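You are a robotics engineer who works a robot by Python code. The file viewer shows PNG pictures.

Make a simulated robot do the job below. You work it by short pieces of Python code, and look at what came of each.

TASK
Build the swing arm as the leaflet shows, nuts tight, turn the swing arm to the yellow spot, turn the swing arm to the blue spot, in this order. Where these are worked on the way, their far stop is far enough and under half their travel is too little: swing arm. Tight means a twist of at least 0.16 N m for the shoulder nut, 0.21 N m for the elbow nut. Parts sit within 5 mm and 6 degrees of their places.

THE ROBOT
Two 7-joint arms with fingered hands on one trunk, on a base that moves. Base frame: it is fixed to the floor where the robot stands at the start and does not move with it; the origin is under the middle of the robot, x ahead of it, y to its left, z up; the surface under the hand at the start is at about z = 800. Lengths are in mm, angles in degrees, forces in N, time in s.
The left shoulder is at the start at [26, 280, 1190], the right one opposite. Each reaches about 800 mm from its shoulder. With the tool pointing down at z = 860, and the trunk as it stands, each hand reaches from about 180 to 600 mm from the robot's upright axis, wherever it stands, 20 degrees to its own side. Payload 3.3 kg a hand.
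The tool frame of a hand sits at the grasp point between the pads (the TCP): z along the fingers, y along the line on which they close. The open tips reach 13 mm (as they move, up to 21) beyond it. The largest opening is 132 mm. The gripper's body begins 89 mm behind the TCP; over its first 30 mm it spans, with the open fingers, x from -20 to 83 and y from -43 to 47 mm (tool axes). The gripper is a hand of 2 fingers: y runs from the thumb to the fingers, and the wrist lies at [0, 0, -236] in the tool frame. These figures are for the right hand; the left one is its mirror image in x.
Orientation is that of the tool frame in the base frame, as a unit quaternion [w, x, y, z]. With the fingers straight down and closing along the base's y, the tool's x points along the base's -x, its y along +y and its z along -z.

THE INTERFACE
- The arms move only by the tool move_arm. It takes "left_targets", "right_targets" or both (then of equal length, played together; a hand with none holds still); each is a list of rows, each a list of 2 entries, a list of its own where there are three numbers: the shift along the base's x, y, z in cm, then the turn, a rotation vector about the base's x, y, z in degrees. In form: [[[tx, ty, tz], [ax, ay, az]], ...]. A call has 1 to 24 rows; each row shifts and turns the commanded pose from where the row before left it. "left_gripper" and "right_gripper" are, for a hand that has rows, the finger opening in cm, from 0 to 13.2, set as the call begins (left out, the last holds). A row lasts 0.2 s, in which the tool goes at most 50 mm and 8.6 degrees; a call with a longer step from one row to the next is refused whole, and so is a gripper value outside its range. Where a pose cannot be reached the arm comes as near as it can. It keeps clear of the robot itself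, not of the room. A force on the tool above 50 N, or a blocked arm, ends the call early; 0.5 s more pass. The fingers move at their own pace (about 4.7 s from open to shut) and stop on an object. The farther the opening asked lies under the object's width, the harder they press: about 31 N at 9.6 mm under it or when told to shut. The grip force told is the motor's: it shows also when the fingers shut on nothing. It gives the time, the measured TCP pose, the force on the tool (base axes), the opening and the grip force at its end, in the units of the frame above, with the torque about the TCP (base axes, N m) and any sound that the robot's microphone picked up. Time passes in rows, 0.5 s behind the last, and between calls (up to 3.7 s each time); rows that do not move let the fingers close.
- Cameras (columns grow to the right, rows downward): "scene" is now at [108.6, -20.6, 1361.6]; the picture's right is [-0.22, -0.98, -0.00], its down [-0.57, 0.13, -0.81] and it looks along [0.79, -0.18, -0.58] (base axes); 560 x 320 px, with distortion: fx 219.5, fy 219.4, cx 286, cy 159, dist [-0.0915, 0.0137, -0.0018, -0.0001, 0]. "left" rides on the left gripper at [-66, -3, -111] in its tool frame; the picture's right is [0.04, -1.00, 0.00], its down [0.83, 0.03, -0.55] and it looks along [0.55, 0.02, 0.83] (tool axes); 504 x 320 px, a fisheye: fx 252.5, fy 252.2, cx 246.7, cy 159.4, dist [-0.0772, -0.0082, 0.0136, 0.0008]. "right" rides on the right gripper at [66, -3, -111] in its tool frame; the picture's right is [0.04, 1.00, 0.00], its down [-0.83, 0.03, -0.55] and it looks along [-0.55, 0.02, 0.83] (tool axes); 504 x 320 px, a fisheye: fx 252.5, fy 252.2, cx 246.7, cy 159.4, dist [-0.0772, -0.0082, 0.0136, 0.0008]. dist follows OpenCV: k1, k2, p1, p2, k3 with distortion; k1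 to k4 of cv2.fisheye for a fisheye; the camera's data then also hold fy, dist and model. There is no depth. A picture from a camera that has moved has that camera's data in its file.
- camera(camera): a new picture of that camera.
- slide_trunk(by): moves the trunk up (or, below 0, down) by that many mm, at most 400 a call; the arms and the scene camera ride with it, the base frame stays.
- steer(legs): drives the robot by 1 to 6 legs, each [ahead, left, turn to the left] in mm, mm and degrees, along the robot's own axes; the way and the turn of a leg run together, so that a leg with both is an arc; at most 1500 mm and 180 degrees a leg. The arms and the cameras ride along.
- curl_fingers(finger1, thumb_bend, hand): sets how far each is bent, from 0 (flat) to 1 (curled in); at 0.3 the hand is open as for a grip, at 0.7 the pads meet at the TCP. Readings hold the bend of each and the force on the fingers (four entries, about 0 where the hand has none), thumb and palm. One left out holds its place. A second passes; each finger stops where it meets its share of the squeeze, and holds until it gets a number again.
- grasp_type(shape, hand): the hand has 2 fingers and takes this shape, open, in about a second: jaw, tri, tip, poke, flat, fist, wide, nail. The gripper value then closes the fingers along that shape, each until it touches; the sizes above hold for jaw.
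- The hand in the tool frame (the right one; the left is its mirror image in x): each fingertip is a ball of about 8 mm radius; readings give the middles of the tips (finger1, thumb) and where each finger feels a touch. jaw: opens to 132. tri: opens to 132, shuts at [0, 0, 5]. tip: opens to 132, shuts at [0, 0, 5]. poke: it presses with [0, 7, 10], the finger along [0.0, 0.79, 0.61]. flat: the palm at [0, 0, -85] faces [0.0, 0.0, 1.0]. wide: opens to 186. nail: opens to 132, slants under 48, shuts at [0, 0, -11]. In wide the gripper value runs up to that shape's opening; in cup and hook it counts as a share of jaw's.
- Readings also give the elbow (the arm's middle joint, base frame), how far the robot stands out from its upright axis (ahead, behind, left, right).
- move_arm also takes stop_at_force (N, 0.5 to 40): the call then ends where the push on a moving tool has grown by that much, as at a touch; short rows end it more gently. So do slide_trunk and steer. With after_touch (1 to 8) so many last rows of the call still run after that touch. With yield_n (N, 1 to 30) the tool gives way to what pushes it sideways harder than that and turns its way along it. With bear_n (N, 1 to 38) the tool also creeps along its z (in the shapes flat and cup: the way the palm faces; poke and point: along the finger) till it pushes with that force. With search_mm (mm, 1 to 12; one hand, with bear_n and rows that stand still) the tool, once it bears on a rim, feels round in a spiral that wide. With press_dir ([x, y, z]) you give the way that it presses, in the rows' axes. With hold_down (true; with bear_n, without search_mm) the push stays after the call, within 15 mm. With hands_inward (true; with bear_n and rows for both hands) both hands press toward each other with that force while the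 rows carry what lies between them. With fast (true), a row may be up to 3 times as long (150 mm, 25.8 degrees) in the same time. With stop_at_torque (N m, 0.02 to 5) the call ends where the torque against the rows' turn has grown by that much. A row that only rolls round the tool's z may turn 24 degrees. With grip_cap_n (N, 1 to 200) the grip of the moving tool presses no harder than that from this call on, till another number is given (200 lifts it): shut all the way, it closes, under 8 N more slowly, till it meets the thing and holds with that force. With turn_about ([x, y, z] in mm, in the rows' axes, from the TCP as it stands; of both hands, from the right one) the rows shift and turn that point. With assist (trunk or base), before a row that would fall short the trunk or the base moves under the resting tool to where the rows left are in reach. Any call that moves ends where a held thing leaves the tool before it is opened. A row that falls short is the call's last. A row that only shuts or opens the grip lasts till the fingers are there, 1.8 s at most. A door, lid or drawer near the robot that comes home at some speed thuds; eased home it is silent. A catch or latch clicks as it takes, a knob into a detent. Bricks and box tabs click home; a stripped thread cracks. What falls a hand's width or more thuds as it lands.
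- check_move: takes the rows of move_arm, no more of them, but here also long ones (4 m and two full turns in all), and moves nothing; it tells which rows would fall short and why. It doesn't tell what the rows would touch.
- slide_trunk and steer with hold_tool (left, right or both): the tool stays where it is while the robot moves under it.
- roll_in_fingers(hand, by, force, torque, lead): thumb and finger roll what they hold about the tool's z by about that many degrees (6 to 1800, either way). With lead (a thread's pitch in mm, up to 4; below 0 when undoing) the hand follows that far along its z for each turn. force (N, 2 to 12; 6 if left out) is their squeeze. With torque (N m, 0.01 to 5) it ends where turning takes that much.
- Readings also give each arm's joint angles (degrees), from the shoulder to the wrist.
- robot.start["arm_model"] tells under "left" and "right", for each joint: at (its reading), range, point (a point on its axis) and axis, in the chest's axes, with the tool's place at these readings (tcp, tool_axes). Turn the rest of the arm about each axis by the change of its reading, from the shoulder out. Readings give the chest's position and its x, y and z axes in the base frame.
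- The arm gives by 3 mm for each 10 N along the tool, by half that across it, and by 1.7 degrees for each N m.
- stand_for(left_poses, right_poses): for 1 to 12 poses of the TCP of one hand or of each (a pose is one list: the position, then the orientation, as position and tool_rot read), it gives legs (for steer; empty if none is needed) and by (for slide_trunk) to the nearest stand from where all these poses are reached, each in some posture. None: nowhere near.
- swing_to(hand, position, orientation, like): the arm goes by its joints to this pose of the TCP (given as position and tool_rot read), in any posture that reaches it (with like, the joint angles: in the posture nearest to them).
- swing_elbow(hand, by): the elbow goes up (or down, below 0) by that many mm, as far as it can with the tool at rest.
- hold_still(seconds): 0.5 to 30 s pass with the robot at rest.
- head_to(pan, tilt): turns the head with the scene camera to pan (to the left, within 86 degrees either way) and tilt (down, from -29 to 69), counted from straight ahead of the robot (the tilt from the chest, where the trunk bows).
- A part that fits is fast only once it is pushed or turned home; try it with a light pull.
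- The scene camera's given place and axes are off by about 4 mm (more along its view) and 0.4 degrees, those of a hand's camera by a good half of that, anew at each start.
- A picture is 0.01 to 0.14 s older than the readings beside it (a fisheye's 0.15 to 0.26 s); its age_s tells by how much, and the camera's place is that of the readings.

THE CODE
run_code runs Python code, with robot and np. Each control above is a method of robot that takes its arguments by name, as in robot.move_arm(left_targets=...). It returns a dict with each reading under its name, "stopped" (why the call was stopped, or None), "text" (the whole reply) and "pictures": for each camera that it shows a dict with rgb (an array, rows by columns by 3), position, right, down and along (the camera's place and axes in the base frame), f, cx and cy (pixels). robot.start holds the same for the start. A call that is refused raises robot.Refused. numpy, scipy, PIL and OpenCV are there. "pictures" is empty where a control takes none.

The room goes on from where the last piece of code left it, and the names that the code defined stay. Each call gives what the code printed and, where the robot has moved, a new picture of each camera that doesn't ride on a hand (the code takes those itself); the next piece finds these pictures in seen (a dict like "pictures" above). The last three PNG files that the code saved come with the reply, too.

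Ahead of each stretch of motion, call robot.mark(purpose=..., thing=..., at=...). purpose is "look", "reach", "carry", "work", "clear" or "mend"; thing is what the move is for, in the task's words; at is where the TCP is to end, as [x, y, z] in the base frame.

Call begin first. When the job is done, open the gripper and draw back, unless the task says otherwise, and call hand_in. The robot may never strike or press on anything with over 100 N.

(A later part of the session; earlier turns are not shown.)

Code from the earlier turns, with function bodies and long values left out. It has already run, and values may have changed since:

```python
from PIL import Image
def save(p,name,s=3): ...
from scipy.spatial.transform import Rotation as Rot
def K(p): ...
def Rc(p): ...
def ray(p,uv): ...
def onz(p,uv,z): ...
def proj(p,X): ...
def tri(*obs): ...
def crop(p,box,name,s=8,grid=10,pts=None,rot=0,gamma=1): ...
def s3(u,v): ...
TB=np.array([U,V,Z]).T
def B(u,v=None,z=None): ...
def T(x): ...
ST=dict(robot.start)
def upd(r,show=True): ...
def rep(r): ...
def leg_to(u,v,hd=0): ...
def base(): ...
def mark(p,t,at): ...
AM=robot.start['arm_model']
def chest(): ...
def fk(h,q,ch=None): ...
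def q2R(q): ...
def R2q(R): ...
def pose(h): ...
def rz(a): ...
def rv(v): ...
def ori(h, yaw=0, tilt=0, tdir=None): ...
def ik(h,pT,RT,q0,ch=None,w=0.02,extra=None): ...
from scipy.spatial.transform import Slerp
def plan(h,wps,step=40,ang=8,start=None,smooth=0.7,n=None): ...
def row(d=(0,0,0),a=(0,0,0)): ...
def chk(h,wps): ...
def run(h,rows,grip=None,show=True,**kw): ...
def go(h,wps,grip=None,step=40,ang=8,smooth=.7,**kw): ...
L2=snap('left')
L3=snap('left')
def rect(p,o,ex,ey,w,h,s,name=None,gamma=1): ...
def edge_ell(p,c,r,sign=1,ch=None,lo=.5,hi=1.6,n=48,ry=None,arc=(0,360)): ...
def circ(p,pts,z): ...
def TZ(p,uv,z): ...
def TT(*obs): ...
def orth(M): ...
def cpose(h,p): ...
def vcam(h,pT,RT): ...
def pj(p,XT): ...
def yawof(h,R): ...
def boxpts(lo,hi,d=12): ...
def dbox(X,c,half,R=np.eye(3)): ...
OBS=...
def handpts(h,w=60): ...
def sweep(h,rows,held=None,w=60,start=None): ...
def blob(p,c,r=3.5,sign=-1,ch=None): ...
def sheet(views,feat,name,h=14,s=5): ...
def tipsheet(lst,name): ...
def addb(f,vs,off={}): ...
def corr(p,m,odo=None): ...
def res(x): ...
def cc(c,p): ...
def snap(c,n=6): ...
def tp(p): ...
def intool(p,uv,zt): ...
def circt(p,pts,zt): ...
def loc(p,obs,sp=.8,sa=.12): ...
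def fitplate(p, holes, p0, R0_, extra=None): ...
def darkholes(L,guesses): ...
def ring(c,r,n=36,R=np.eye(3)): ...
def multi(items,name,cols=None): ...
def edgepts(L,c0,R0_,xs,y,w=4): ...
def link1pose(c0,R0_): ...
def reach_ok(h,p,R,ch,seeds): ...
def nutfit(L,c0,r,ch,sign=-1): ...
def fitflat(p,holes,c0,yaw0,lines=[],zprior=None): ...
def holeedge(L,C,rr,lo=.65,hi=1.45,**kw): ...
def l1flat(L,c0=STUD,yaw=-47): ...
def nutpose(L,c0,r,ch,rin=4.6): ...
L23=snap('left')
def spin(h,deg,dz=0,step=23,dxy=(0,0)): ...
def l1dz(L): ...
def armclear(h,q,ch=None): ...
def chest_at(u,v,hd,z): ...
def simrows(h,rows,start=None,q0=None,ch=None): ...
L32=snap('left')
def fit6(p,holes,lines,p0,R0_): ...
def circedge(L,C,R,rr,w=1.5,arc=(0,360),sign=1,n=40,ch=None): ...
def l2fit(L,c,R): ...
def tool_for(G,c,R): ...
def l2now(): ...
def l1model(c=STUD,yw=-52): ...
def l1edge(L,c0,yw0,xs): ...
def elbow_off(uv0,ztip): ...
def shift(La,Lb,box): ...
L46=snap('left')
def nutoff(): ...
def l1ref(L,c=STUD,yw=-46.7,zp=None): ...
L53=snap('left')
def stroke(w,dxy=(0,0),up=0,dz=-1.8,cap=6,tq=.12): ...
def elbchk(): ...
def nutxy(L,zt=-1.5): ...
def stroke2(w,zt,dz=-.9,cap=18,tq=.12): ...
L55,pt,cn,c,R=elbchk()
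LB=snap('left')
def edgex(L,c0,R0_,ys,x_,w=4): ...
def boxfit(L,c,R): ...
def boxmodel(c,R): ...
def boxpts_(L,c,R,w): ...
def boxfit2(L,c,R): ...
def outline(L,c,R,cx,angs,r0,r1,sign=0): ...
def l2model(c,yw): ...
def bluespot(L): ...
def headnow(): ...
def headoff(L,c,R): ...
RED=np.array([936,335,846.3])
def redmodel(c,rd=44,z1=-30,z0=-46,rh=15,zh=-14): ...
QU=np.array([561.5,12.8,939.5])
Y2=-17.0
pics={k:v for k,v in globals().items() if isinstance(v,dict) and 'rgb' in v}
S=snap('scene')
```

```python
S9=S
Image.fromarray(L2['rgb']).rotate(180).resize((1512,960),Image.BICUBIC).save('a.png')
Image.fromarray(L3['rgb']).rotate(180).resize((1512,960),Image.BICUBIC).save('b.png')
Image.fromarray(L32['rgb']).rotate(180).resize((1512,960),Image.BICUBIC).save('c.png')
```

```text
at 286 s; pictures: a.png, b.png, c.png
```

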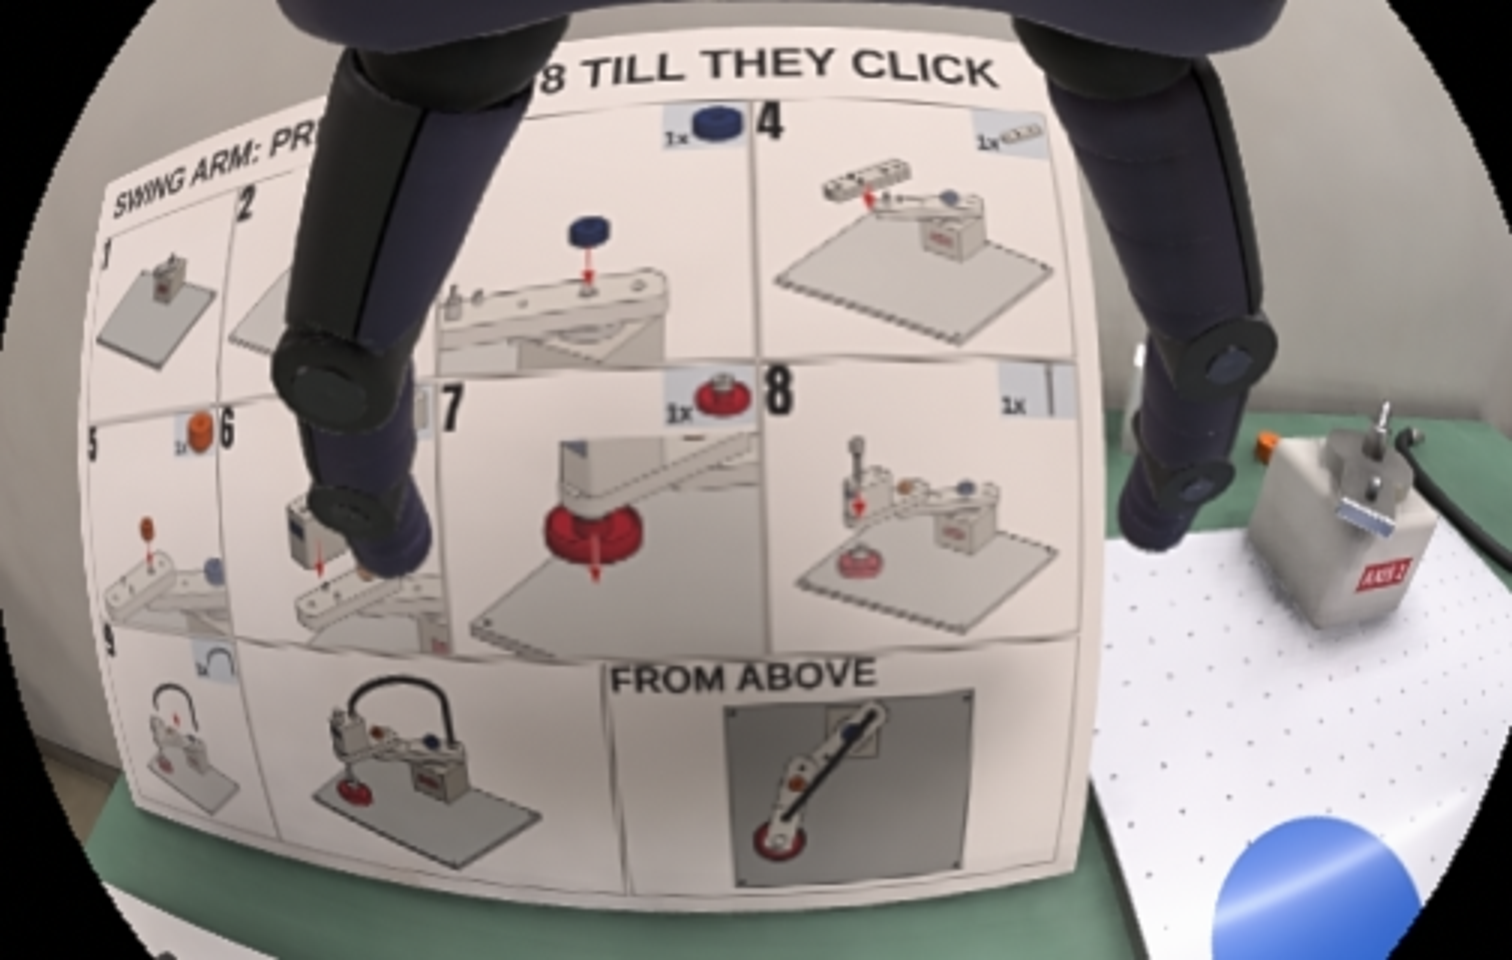

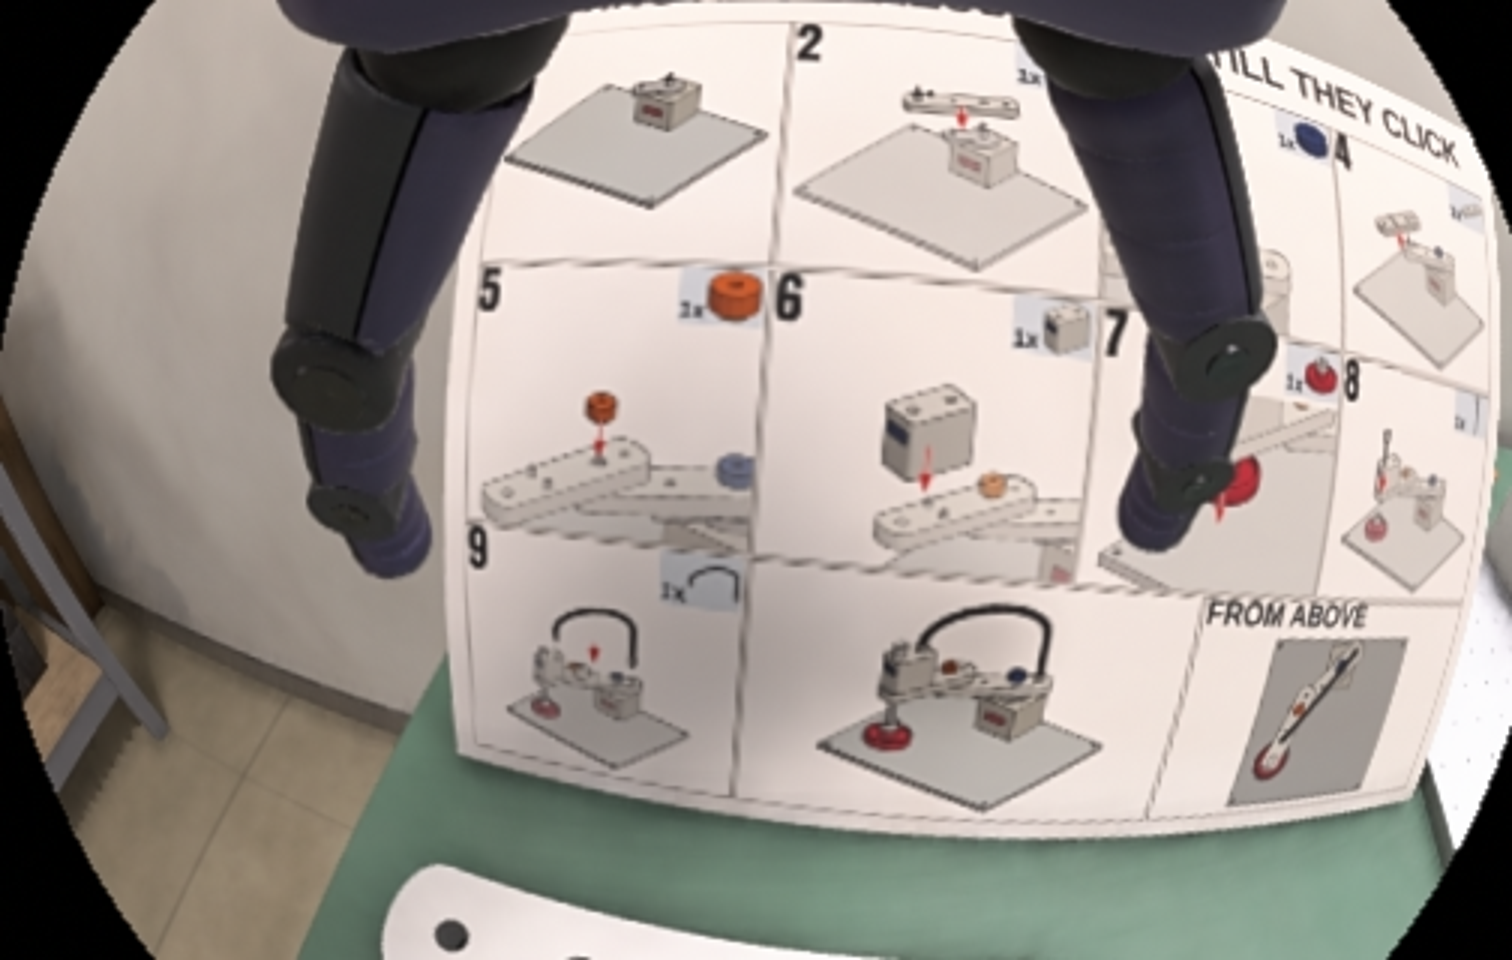

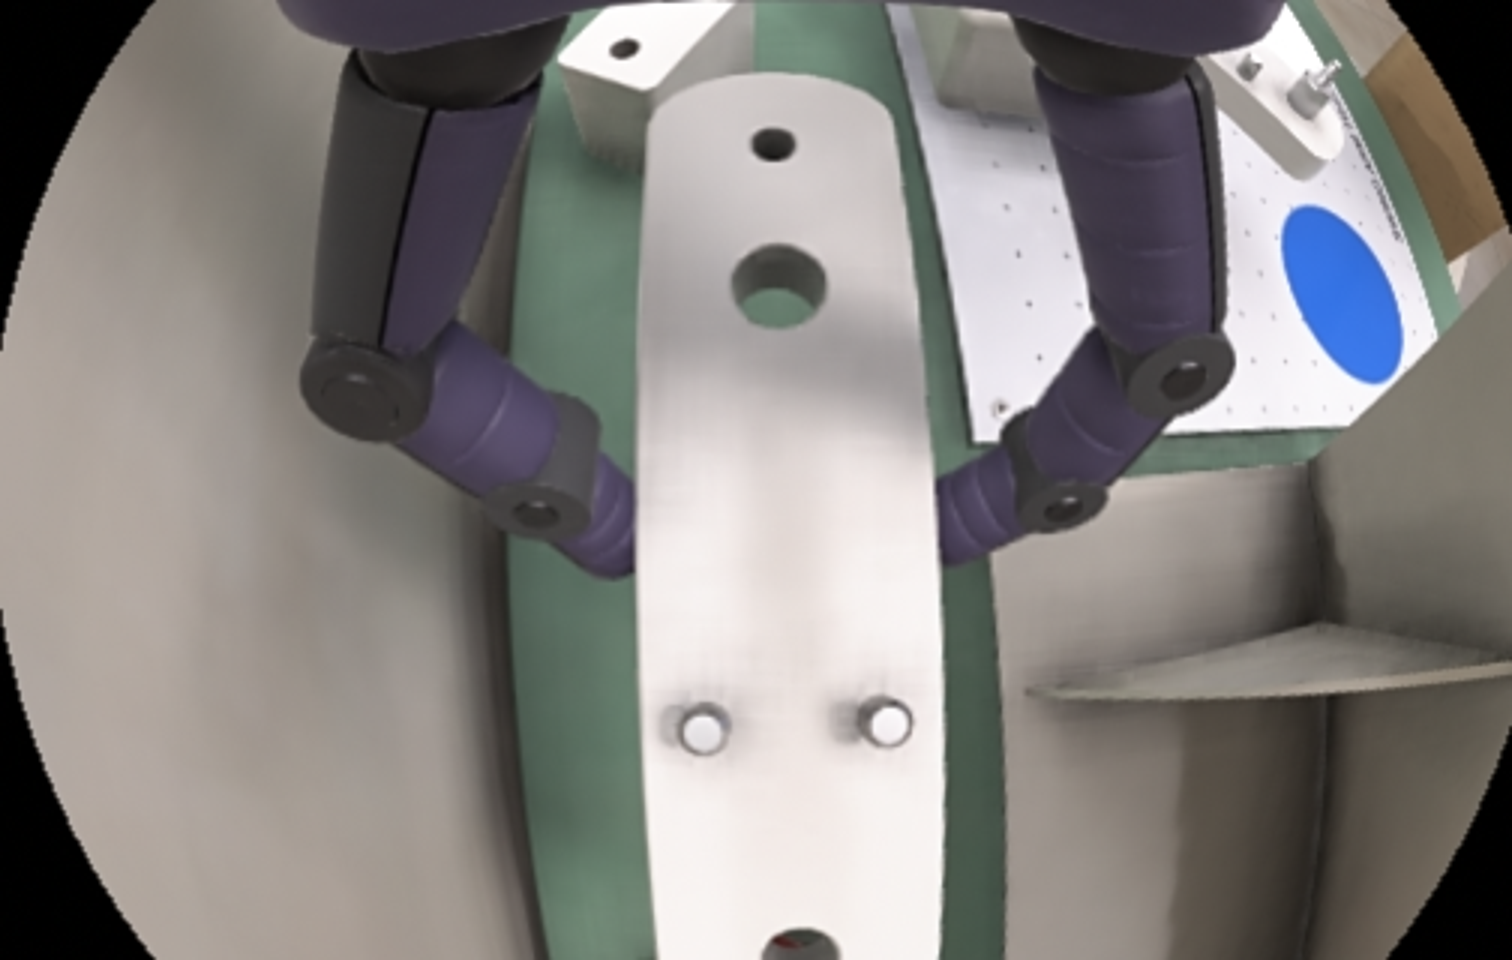

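```python
print(ST['stands out'],robot.start['stands out'],ST['trunk travel left (down, up)'],base())
for k,v in pics.items():
    a=T(v['along']); 
    if k[0]=='L': print(k,T(v['position']).round(),a.round(2),end=' | ')
multi([(pics[k],(0,0,504,320),1,0) for k in ['LA','LB','L30','L33','L43','L44','L56','L58','L23']],'a.png',3)
print(robot.start['text'])
```

```text
[385.0, 307.0, 637.0, 419.0] [384.0, 280.0, 337.0, 428.0] [-745.0, 16.0] (array([ 230.4, -202.2]), np.float64(-52.1))
L0 [ 316.  143. 1347.] [-0.54 -0.11 -0.83] | L1 [ 555.   -4. 1346.] [-0.55  0.02 -0.83] | L2 [ 515.  219. 1050.] [ 0.85 -0.02 -0.52] | L3 [ 508.  388. 1046.] [ 0.79  0.14 -0.6 ] | L4 [541. 332. 998.] [ 0.02  0.56 -0.83] | L5 [545. 336. 938.] [ 0.    0.55 -0.83] | L6 [548. 335. 925.] [ 0.    0.55 -0.83] | L6b [546. 335. 925.] [ 0.    0.55 -0.83] | L [ 649.  -85. 1080.] [ 0.2   0.51 -0.83] | L7 [544. 335. 926.] [ 0.    0.55 -0.83] | L8 [ 635.  -21. 1095.] [ 0.54  0.11 -0.83] | L9 [ 687.  -32. 1066.] [ 0.37 -0.41 -0.84] | L9c [ 688.  -32. 1066.] [ 0.37 -0.41 -0.83] | L10 [ 688.  -28. 1038.] [ 0.37 -0.4  -0.84] | L11 [ 696.  -41. 1049.] [ 0.33 -0.33 -0.89] | L12 [ 695.  -39. 1044.] [ 0.32 -0.33 -0.89] | L13 [ 707.  -50. 1055.] [ 0.25 -0.26 -0.93] | L14 [ 695.  -35. 1040.] [ 0.32 -0.36 -0.87] | L15 [ 696.  -39. 1033.] [ 0.31 -0.34 -0.89] | L16 [ 696.  -37. 1030.] [ 0.31 -0.34 -0.89] | L17 [ 540.  -71. 1109.] [ 0.5  -0.22 -0.84] | L18 [ 499. -363.  947.] [ 0.38 -0.4  -0.83] | L19 [ 499. -368.  925.] [ 0.38 -0.41 -0.83] | L20 [ 675. -188. 1067.] [ 0.44  0.34 -0.83] | L21 [ 711. -157. 1058.] [ 0.44  0.34 -0.83] | L22 [ 713. -154. 1059.] [ 0.44  0.34 -0.83] | L23 [ 805. -168. 1052.] [-0.35  0.43 -0.83] | L24 [ 804. -166. 1047.] [-0.35  0.43 -0.83] | L25 [ 804. -166. 1047.] [-0.35  0.43 -0.83] | L26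 [ 808. -169. 1047.] [-0.35  0.43 -0.83] | L27 [ 804. -169. 1046.] [-0.35  0.43 -0.83] | L28 [ 804. -169. 1043.] [-0.35  0.43 -0.83] | LA [ 725.   27. 1065.] [-0.39 -0.41 -0.83] | LB [ 736.    8. 1063.] [-0.5  -0.26 -0.83] | L30 [916. 151. 979.] [-0.02 -0.2  -0.98] | L31 [917. 160. 943.] [-0.04 -0.2  -0.98] | L32 [ 918.  161. 1092.] [-0.03 -0.2  -0.98] | L33 [ 633.   13. 1105.] [ 0.16 -0.1  -0.98] | L34 [ 624.    2. 1082.] [ 0.16 -0.09 -0.98] | L35 [ 624.    0. 1079.] [ 0.16 -0.09 -0.98] | L36 [ 624.    0. 1079.] [ 0.16 -0.09 -0.98] | L37 [ 624.    1. 1081.] [ 0.16 -0.09 -0.98] | L38 [ 625.    1. 1084.] [ 0.16 -0.09 -0.98] | L39 [ 623.    2. 1079.] [ 0.16 -0.09 -0.98] | L40 [ 627.    0. 1076.] [ 0.14 -0.08 -0.99] | L41 [ 626.   -0. 1069.] [ 0.14 -0.08 -0.99] | L42 [ 626.    0. 1063.] [ 0.14 -0.08 -0.99] | L43 [ 626.  -14. 1123.] [ 0.32 -0.07 -0.95] | L44 [ 901. -244.  950.] [ 0.21  0.51 -0.83] | L45 [ 899. -242.  927.] [ 0.21  0.51 -0.83] | L46 [ 639. -127. 1087.] [ 0.2   0.51 -0.84] | L47 [ 649.  -82. 1083.] [ 0.2   0.52 -0.83] | L48 [ 651.  -85. 1081.] [ 0.19  0.51 -0.84] | L49 [ 650.  -85. 1078.] [ 0.19  0.51 -0.84] | L50 [ 651.  -84. 1080.] [ 0.2   0.51 -0.84] | L51 [ 651.  -84. 1078.] [ 0.19  0.51 -0.84] | L52 [ 611.   -1. 1074.] [ 0.53 -0.18 -0.83] | L53 [ 714.  -77. 1067.] [-0.33  0.44 -0.83] | La [ 727.   26. 1065.] [-0.38 -0.41 -0.83] | L54 [ 712.  -76. 1067.] [-0.32  0.45 -0.83] | L55 [ 739.  -36. 1066.] [-0.55  0.12 -0.83] | LC [ 739.    4. 1064.] [-0.51 -0.22 -0.83] | L56 [ 917. -127.  952.] [ 0.31  0.46 -0.83] | L57 [ 911. -129.  952.] [ 0.31  0.46 -0.83] | L58 [ 912. -130. 1187.] [ 0.31  0.46 -0.83] | L59 [ 565.   16. 1113.] [ 0.51 -0.17 -0.84] | L60 [ 542.   26. 1103.] [ 0.51 -0.18 -0.84] | L61 [ 542.   26. 1103.] [ 0.51 -0.16 -0.84] | L62 [ 543.   24. 1091.]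 [ 0.51 -0.17 -0.84] | L63 [ 541.   24. 1090.] [ 0.51 -0.17 -0.84] | L64 [ 542.   25. 1092.] [ 0.51 -0.17 -0.84] | time: 0.0
left_position: [276.8, 64.2, 1236.0]
left_tool_rot: [-0.001, -0.001, 1.0, 0.001]
left_contact_force: [0.5, -1.1, 0.1]
left_wrist_torque: [-0.03, 0.0, -0.03]
left_width: 132.3
left_finger_force: 0.1
left_shape: jaw
left_bend: [0.3, 0.3]
left_finger forces: [0.0, 0.0, 0.0, 0.1, 0.0, 0.0]
left_fingertips: [[-0.4, 73.9, 4.9], [0.0, -74.9, 5.1]]
left_joint angles: [168.1, -6.6, -118.8, 80.2, -74.3, 80.9, -103.1]
left_elbow: [106.6, 223.9, 1466.4]
right_position: [336.5, -233.3, 1182.6]
right_tool_rot: [0.0, 0.0, 1.0, 0.001]
right_contact_force: [0.0, -0.2, 0.2]
right_wrist_torque: [0.03, -0.02, 0.03]
right_width: 131.9
right_finger_force: 0.0
right_shape: jaw
right_bend: [0.3, 0.3]
right_finger forces: [0.1, 0.0, 0.0, 0.1, 0.0, 0.1]
right_fingertips: [[0.6, 74.1, 5.0], [0.0, -73.1, 4.1]]
right_joint angles: [157.9, 19.7, -123.7, 95.8, -83.7, 59.5, 60.0]
right_elbow: [153.9, -354.6, 1443.5]
trunk travel left (down, up): [-472.0, 289.0]
robot x, y, heading: [3.4, -1.5, -0.2]
stands out: [384.0, 280.0, 337.0, 428.0]
chest position: [8.6, -0.3, 1190.3]
chest axes: [[0.9996, 0.0, -0.0294], [0.0, 1.0, 0.0009], [0.0294, -0.0009, 0.9996]]
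head pan, tilt: [-12.6, 35.6]
at 286 s; pictures: a.png
```

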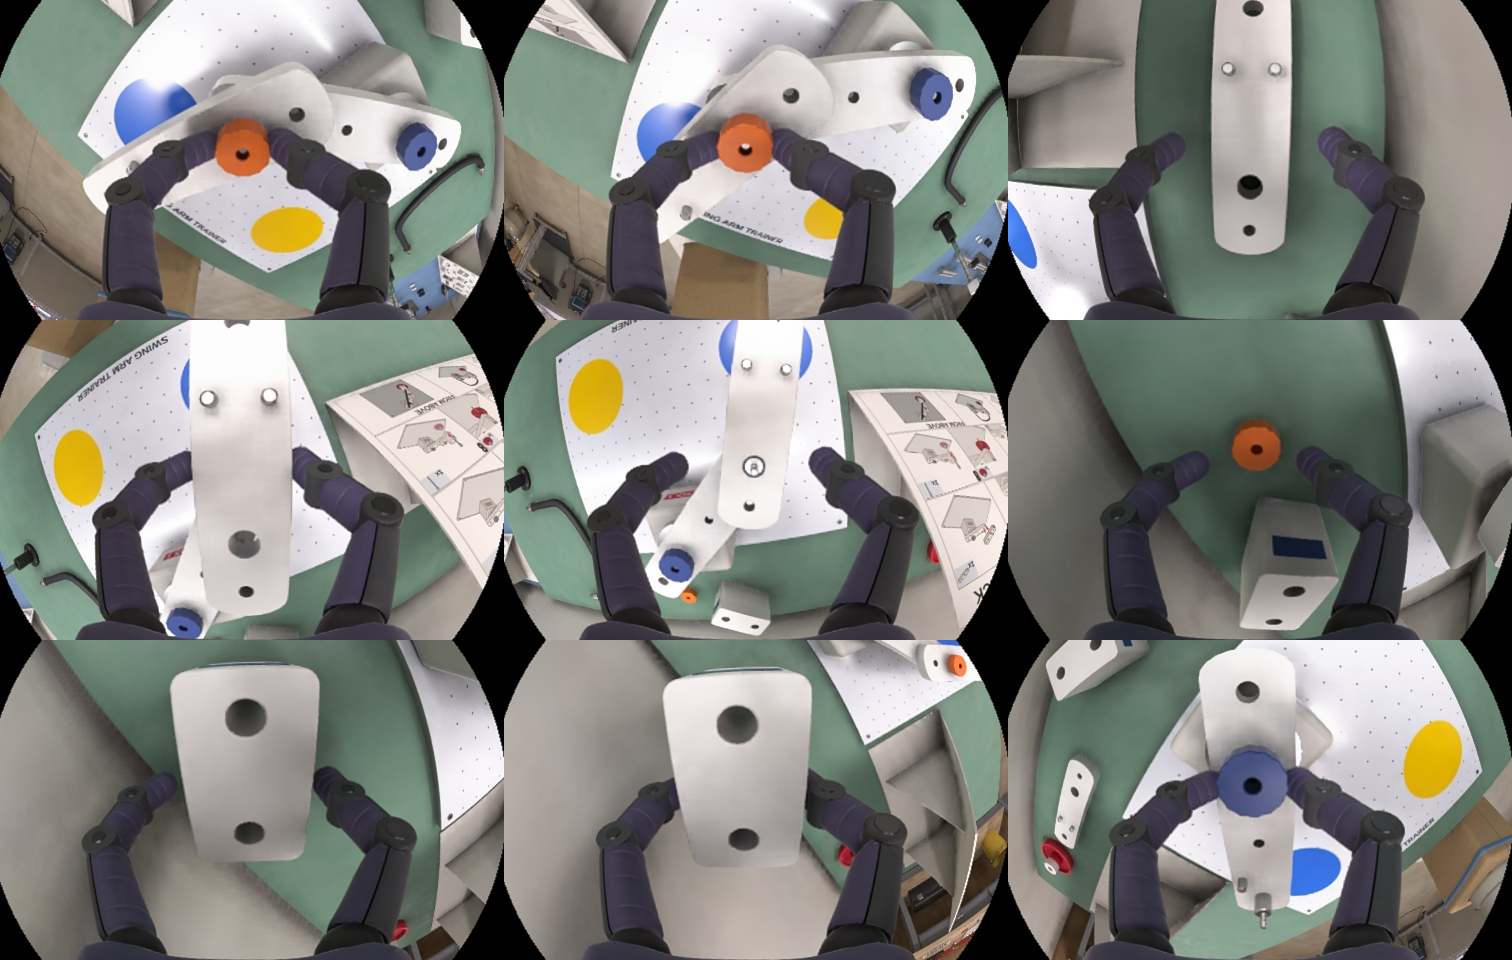

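```python
def vline(u,v,z0=300,z1=1000): return np.array([[u,v,z] for z in np.arange(z0,z1+1,100)])
it=[]
for k,box in (('LB',(130,220,330,320)),('LC',(130,220,330,320)),('L55',(240,200,440,320)),('LA',(60,220,260,320)),('L53',(350,130,504,300)),('L23',(350,130,504,300))):
    it.append((pics[k],box,4,10,pj(pics[k],vline(230,-202))))
multi(it,'a.png',2)
```

```text
at 286 s; pictures: none, as the robot has not moved
```

```python
multi(it[:4],'b.png',2)
```

```text
at 286 s; pictures: b.png
```

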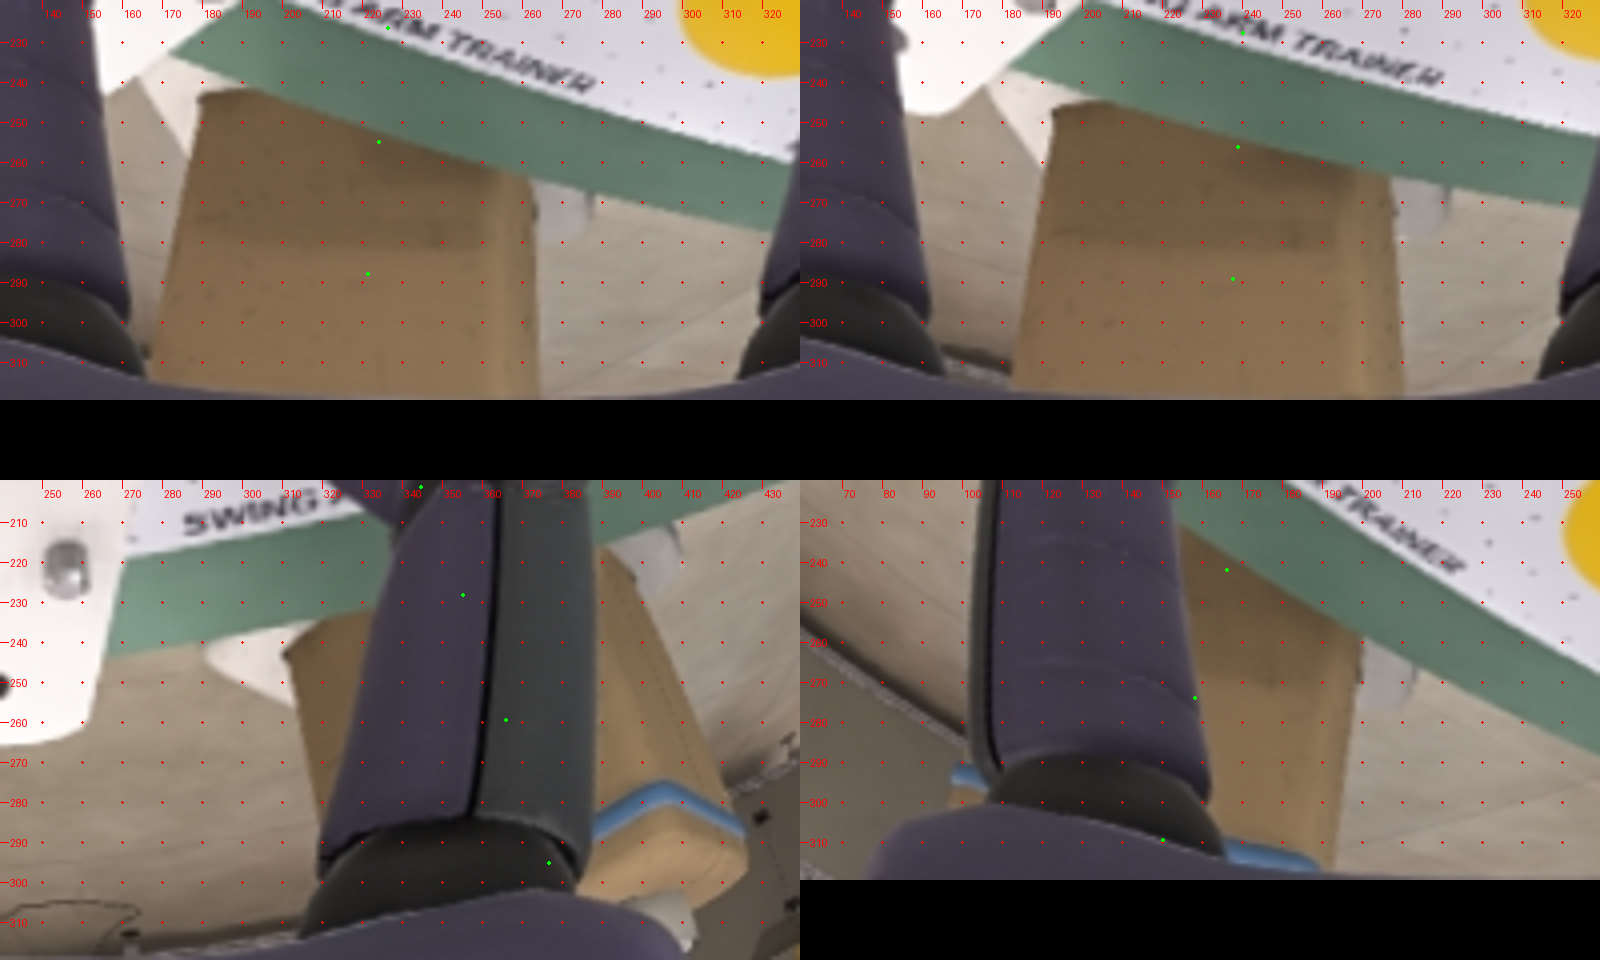

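```python
def bearing(p,uv):
    X=TZ(p,uv,700);c=T(p['position']);d=(X-c)[:2];d/=np.linalg.norm(d)
    Rm=rz(52.1)[:2,:2];c=Rm@(c[:2]-[230.4,-202.2]);d=Rm@d;n=np.array([-d[1],d[0]]);return n.round(2),(n@c).round()
for p,uv in((LB,(171,288)),(LB,(263,288)),(LB,(256,288)),(L55,(316,270)),(L55,(413,258)),(L55,(402,258))): print(bearing(p,uv))
def hand_after(h,u,v,hd,dz=0,start=None,b0=None):
    p,R=start or pose(h);b,h0=b0 or base();Q=rz(hd-h0);return np.array([u,v,dz])+Q@(p-[b[0],b[1],0]),Q@R
print(RED)
Rr=ori('left',88,45);g=np.array([936,334,838.])-Rr@[0,0,5]
p0,R0_=pose('left');p1=p0+[0,0,100]
q1=simrows('left',plan('left',[(p1,R0_)]))
for st in((240,-60,-70),(240,-130,-70),(240,-90,-80),(235,-60,-60),(235,0,-52),(235,-60,-52)):
  for cz in(1240,):
    s1=hand_after('left',*st,start=(p1,R0_));dz=1460-cz
    pre=g+[0,-60,40]
    rows=plan('left',[(pre+[0,0,dz],Rr)],start=s1);print(st,cz,s1[0].round(),len(rows))
    q2=simrows('left',rows,s1,q1,chest_at(*st,1460))
    q3=simrows('left',plan('left',[(g,Rr)],start=(pre,Rr)),(pre,Rr),q2,chest_at(*st,cz))
    print((fk('left',q3,chest_at(*st,cz))[2]@TB).round()[[1,3,4,5,6]].tolist())
print(AM['left']['range'])
```

```text
(array([ 0.89, -0.46]), np.float64(-116.0))
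(array([ 1.  , -0.09]), np.float64(97.0))
(array([ 0.99, -0.12]), np.float64(80.0))
(array([ 0.84, -0.54]), np.float64(-120.0))
(array([ 0.99, -0.15]), np.float64(102.0))
(array([ 0.98, -0.2 ]), np.float64(79.0))
[936.  335.  846.3]
q end [-39. 121. -46. 143.  -2. -25.  58.] max err 13.9 arm clear 235
(240, -60, -70) 1240 [ 657.   20. 1079.] 16
q end [-65. 111. -33.  75. -38.  16. 163.] max err 11.9 arm clear 181
q end [-40.  85. -24.  51. -62.  -4. 128.] max err 0.0 arm clear 99
[[512.0, 16.0, 1241.0], [782.0, 119.0, 1194.0], [932.0, 117.0, 1062.0], [930.0, 163.0, 1009.0], [931.0, 202.0, 970.0]]
(240, -130, -70) 1240 [ 657.  -50. 1079.] 16
q end [-40.  99. -51.  66. -44.  11. 147.] max err 11.8 arm clear 183
q end [-31.  82. -53.  42. -46.  10. 130.] max err 0.0 arm clear 88
[[512.0, -54.0, 1241.0], [775.0, 58.0, 1180.0], [920.0, 108.0, 1051.0], [930.0, 163.0, 1009.0], [931.0, 202.0, 970.0]]
(240, -90, -80) 1240 [ 665.  -84. 1080.] 18
q end [-28.  98. -82.  72. -26.  15. 162.] max err 13.5 arm clear 184
q end [-33.  84. -86.  54. -17.  20. 163.] max err 0.0 arm clear 99
[[521.0, -63.0, 1241.0], [798.0, 16.0, 1189.0], [905.0, 112.0, 1051.0], [930.0, 163.0, 1009.0], [931.0, 202.0, 970.0]]
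(235, -60, -60) 1240 [ 632.   91. 1080.] 15
q end [-65. 112.  -4.  71. -61.   6. 148.] max err 10.6 arm clear 181
q end [-65. 100.  -2.  67. -57.  -3. 139.] max err 16.4 arm clear 105
[[490.0, 62.0, 1241.0], [766.0, 158.0, 1236.0], [899.0, 136.0, 1088.0], [902.0, 180.0, 1032.0], [908.0, 215.0, 991.0]]
(235, 0, -52) 1240 [ 607.  205. 1080.] 14
q end [-65. 131.  -5.  80. -54.  13. 160.] max err 27.1 arm clear 181
q end [-65. 118.  -2.  78. -52.   2. 152.] max err 34.3 arm clear 101
[[470.0, 156.0, 1241.0], [756.0, 208.0, 1275.0], [870.0, 164.0, 1117.0], [883.0, 204.0, 1060.0], [891.0, 236.0, 1016.0]]
(235, -60, -52) 1240 [ 607.  145. 1080.] 14
q end [-65. 123.  -4.  76. -56.   8. 152.] max err 21.4 arm clear 181
q end [-65. 110.  -2.  73. -53.  -2. 143.] max err 29.5 arm clear 103
[[470.0, 96.0, 1241.0], [749.0, 183.0, 1259.0], [876.0, 153.0, 1108.0], [884.0, 194.0, 1051.0], [892.0, 227.0, 1007.0]]
[[-66.0, 170.0], [-23.0, 147.0], [-147.0, 147.0], [2.0, 144.0], [-84.0, 84.0], [-115.0, 115.0], [-172.0, 172.0]]
at 286 s; pictures: none, as the robot has not moved
```

```python
p0,R0_=pose('left')
pe=p0+[70,0,95]
mark('clear','head block',pe)
rows=[row()]*4+plan('left',[(p0+[0,0,50],R0_),(pe,R0_)],step=28)
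r=run('left',rows,grip=70)
L65=snap('left');crop(L65,(0,0,504,320),'a.png',3,0)
```

```text
t 288.5 stopped: None
   left joints allow a turn about the tool's z of : [230.0, -110.0]
   left T [ 670.3    1.  1076.3] F [-0.5  0.1  0.1] M [-0.01  0.02  0.02] w 69.7 g 0.2 j [ 45 106 -85 137 -55 -18  61]
   right T [ 258.8 -608.9 1457.3] F [-0.4 -0.5 -0.6] M [-0.01 -0.01  0.01] w 131.9 g 0.0 j [ 156   18 -125   94  -84   60   58]
at 289 s; pictures: scene, a.png
```

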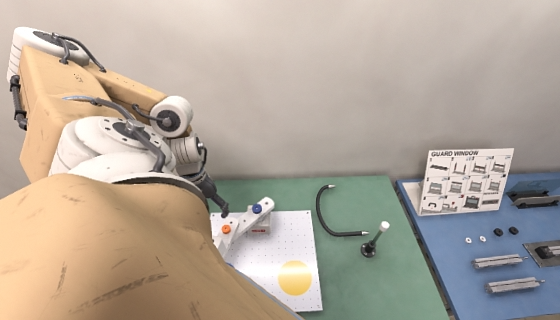

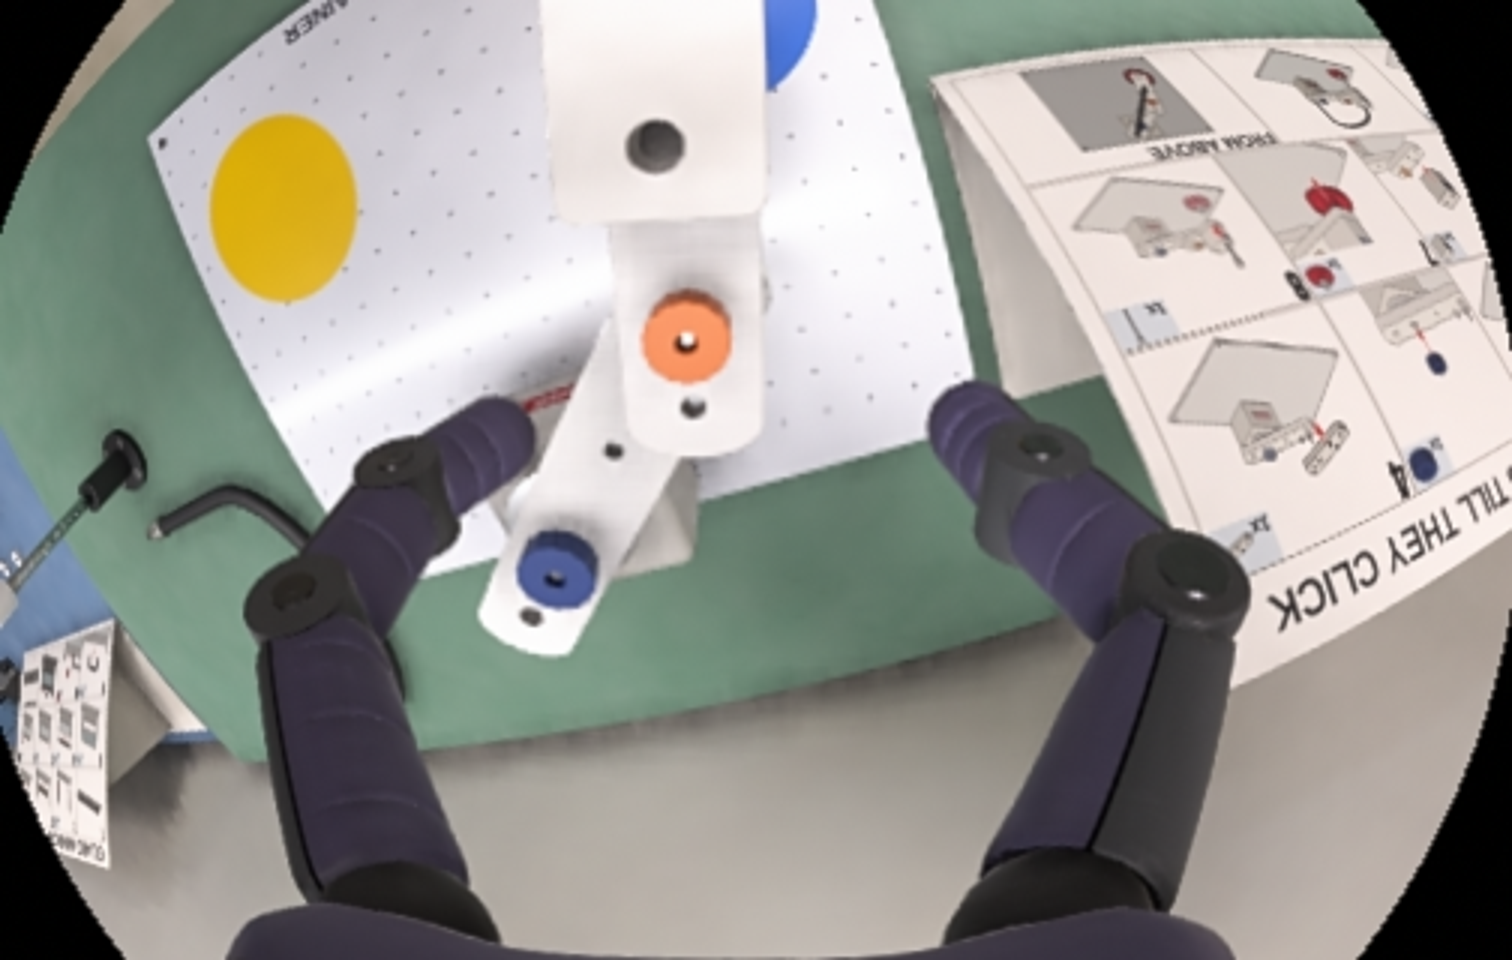

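```python
for st in((238,-100,-70),(238,-70,-70)):
  for yw in (88,80):
    Rr=ori('left',yw,45);g=np.array([936,334,838.])-Rr@[0,0,5]
    cz=1240;s1=hand_after('left',*st);dz=1460-cz
    pre=g+rz(yw)@[-50,0,45]
    rows=plan('left',[(pre+[-30,-130,dz],None),(pre+[0,0,dz],Rr)],start=s1)
    rows=plan('left',[(pre+[0,0,dz],Rr)],start=s1);print(st,yw,s1[0].round(),len(rows));sweep('left',rows,w=70,start=s1)
    q2=simrows('left',rows,s1,None,chest_at(*st,1460))
    rows=plan('left',[(pre,Rr),(g,Rr)],start=(pre+[0,0,dz],Rr),smooth=0);sweep('left',rows,w=70,start=(pre+[0,0,dz],Rr))
    q3=simrows('left',plan('left',[(g,Rr)],start=(pre,Rr)),(pre,Rr),q2,chest_at(*st,cz))
    print((fk('left',q3,chest_at(*st,cz))[2]@TB).round()[[1,3,4,5,6]].tolist())
```

```text
(238, -100, -70) 88 [ 719.  -42. 1076.] 16
16 rows {('hand', 'leaflet'): (14, 3), ('hand', 'estud'): (107, 0), ('hand', 'link2'): (111, 1), ('hand', 'head'): (103, 0), ('hand', 'wall'): (18, 15)}
q end [  38.   96. -102.   63.  -65.   -3.  132.] max err 0.0 arm clear 189
8 rows {('hand', 'leaflet'): (86, 2), ('hand', 'wall'): (17, 7), ('hand', 'gusset'): (56, 5)}
q end [  24.   86. -114.   51.  -43.   12.  141.] max err 0.0 arm clear 95
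[[510.0, -24.0, 1241.0], [784.0, 66.0, 1195.0], [917.0, 108.0, 1051.0], [930.0, 163.0, 1009.0], [931.0, 202.0, 970.0]]
(238, -100, -70) 80 [ 719.  -42. 1076.] 15
15 rows {('hand', 'leaflet'): (12, 3), ('hand', 'estud'): (107, 0), ('hand', 'link2'): (111, 1), ('hand', 'head'): (103, 0), ('hand', 'wall'): (27, 14)}
q end [  41.  102. -106.   76.  -60.  -12.  132.] max err 0.0 arm clear 185
8 rows {('hand', 'leaflet'): (71, 2), ('hand', 'wall'): (18, 7), ('hand', 'gusset'): (45, 5)}
q end [  32.   91. -121.   62.  -39.    1.  138.] max err 0.0 arm clear 93
[[510.0, -24.0, 1241.0], [783.0, 78.0, 1218.0], [897.0, 116.0, 1058.0], [906.0, 166.0, 1009.0], [913.0, 204.0, 970.0]]
(238, -70, -70) 88 [ 719.  -12. 1076.] 16
16 rows {('hand', 'leaflet'): (11, 3), ('hand', 'estud'): (104, 0), ('hand', 'link2'): (111, 1), ('hand', 'head'): (95, 0), ('hand', 'wall'): (18, 15)}
q end [ 38.  95. -95.  64. -71.  -7. 134.] max err 0.0 arm clear 187
8 rows {('hand', 'leaflet'): (86, 2), ('hand', 'wall'): (17, 7), ('hand', 'gusset'): (56, 5)}
q end [  26.   87. -106.   53.  -52.    6.  137.] max err 0.0 arm clear 98
[[510.0, 6.0, 1241.0], [786.0, 93.0, 1200.0], [923.0, 110.0, 1055.0], [930.0, 163.0, 1009.0], [931.0, 202.0, 970.0]]
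(238, -70, -70) 80 [ 719.  -12. 1076.] 15
15 rows {('hand', 'leaflet'): (8, 3), ('hand', 'estud'): (104, 0), ('hand', 'link2'): (111, 1), ('hand', 'head'): (95, 0), ('hand', 'wall'): (27, 14)}
q end [ 40. 101. -98.  78. -66. -14. 135.] max err 0.0 arm clear 185
8 rows {('hand', 'leaflet'): (71, 2), ('hand', 'wall'): (18, 7), ('hand', 'gusset'): (45, 5)}
q end [  31.   92. -112.   65.  -47.   -4.  137.] max err 0.0 arm clear 97
[[510.0, 6.0, 1241.0], [784.0, 106.0, 1222.0], [901.0, 118.0, 1061.0], [906.0, 166.0, 1009.0], [913.0, 204.0, 970.0]]
at 289 s; pictures: none, as the robot has not moved
```

```python
st=(237,-90,-70);yw=83
Rr=ori('left',yw,45);g=np.array([936,334,838.])-Rr@[0,0,5];pre=g+rz(yw)@[-50,0,45]
mark('reach','red tool',pre)
r=upd(robot.steer(legs=[leg_to(*st)]));print(base())
p0,R0_=pose('left');Rm=Slerp([0,1],Rot.from_matrix([R0_,Rr]))(.4).as_matrix()
wps=[((850,30,1190),Rm),(pre+[0,0,220],Rr)]
rows=plan('left',wps,smooth=1.5);sweep('left',rows,w=70);simrows('left',rows)
c=robot.check_move(left_targets=rows);print(c['text'])
```

```text
t 290.4 stopped: None
   left T [ 718.8  -30.6 1075.8] F [0.5 0.  0.1] M [-0.   -0.02  0.  ] w 69.7 g 0.1 j [ 45 106 -85 137 -55 -18  62]
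   right T [ 138.  -483.2 1457.1] F [ 0.3  0.4 -0.2] M [ 0.01 -0.01  0.  ] w 131.9 g 0.0 j [ 156   18 -125   94  -84   60   58]
(array([242. , -90.6]), np.float64(-70.2))
16 rows {('hand', 'leaflet'): (70, 1), ('hand', 'head'): (116, 0), ('hand', 'wall'): (24, 15)}
q end [ 35. 100. -98.  74. -63. -10. 136.] max err 0.0 arm clear 217
every row is in reach
left fingertips at the last pose, as now bent (base frame): [[1011.0, 29.0, 1103.0], [931.0, 59.0, 1104.0]]
at 290 s; pictures: scene
```

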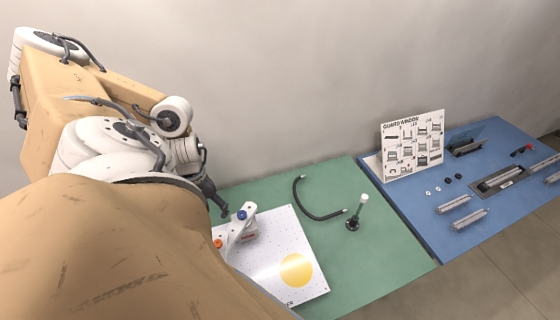

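```python
S10=snap('scene')
r=run('left',rows,grip=62)
q=np.array(ST['left_joint angles']);print(T(ST['left_elbow']),ST['chest position'],(fk('left',q)[2]@TB).round()[[1,3,4,5,6]].tolist())
ch=chest();print('clear after sinking',armclear('left',q,(ch[0]-[0,0,220],ch[1])))
```

```text
t 294.1 stopped: None
   left joints allow a turn about the tool's z of : [320.0, -30.0]
   left T [ 927.8  279.1 1108.3] F [ 0.3  0.2 -0.2] M [-0.01 -0.01 -0.02] w 61.1 g 0.2 j [ 18 100 -86  76 -60  -6 138]
   right T [ 138.  -484.4 1457.3] F [ 0.1 -0.6  0.7] M [-0.02  0.03  0.01] w 131.9 g 0.0 j [ 156   18 -126   93  -84   60   58]
[ 782.61   92.88 1487.2 ] [213.7, -147.0, 1462.6] [[514.0, -9.0, 1463.0], [786.0, 95.0, 1485.0], [909.0, 70.0, 1329.0], [908.0, 116.0, 1275.0], [913.0, 154.0, 1236.0]]
clear after sinking 129.94434056970908
at 294 s; pictures: scene
```

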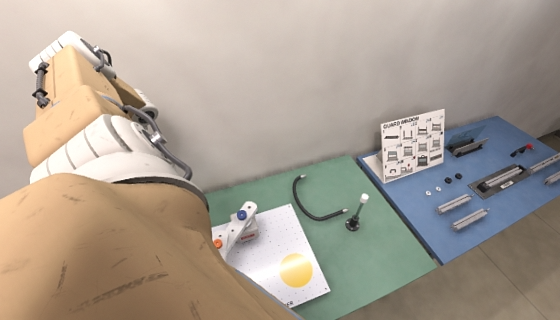

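```python
L66=snap('left');crop(L66,(0,0,504,320),'a.png',3,0,pj(L66,[RED]),180)
```

```text
at 294 s; pictures: a.png
```

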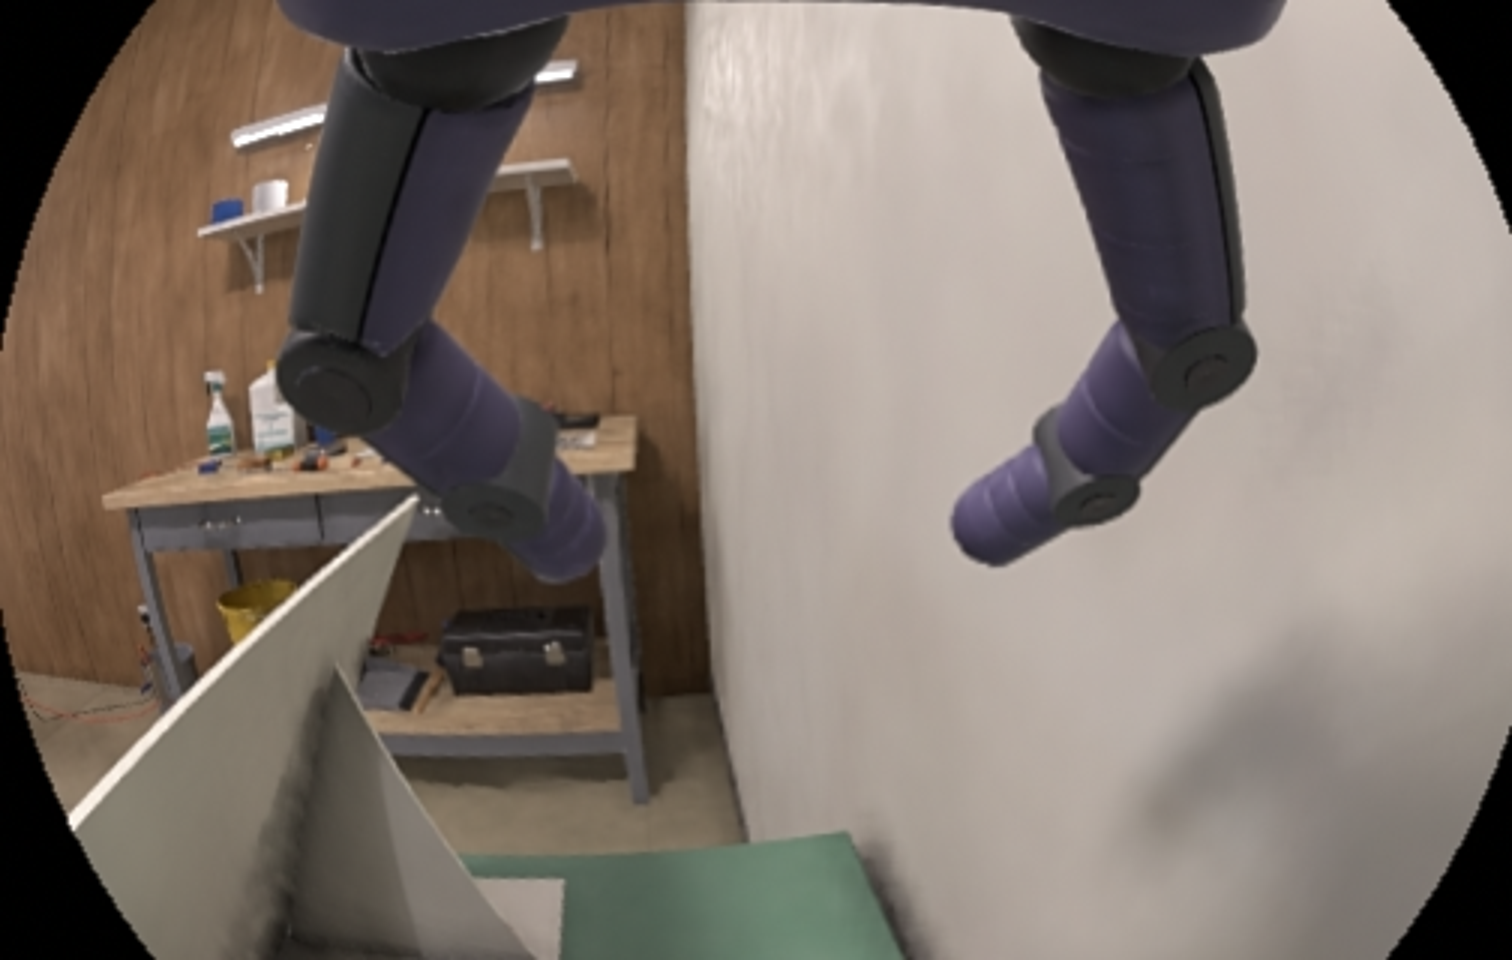

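```python
r=upd(robot.slide_trunk(by=-222));print(ST['chest position'])
```

```text
t 297.3 stopped: None
   left T [928.7 279.8 884.6] F [ 0.  -0.1 -0.6] M [ 0.02 -0.   -0.02] w 61.1 g 0.1 j [  8 100 -79  76 -56  -4 140]
   right T [ 137.1 -483.7 1236.6] F [0.5 0.3 1.5] M [-0.01 -0.02  0.  ] w 131.9 g 0.1 j [ 157   19 -125   94  -84   60   59]
[212.3, -150.5, 1241.4]
at 297 s; pictures: scene
```

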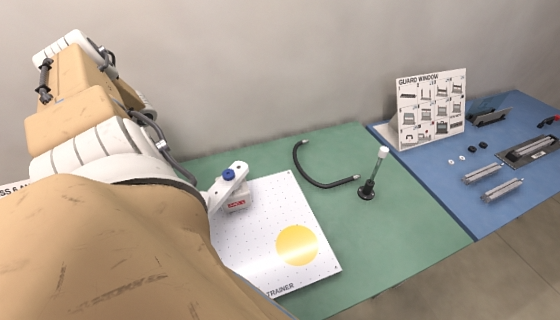

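```python
L67=snap('left');crop(L67,(0,0,504,320),'a.png',3,0,pj(L67,[RED]),180);print(tp(L67));
```

```text
(array([927.89, 277.94, 884.14]), array([[ 0.09,  0.99,  0.09],
       [ 0.7 , -0.12,  0.7 ],
       [ 0.71, -0.  , -0.71]]))
at 297 s; pictures: a.png
```

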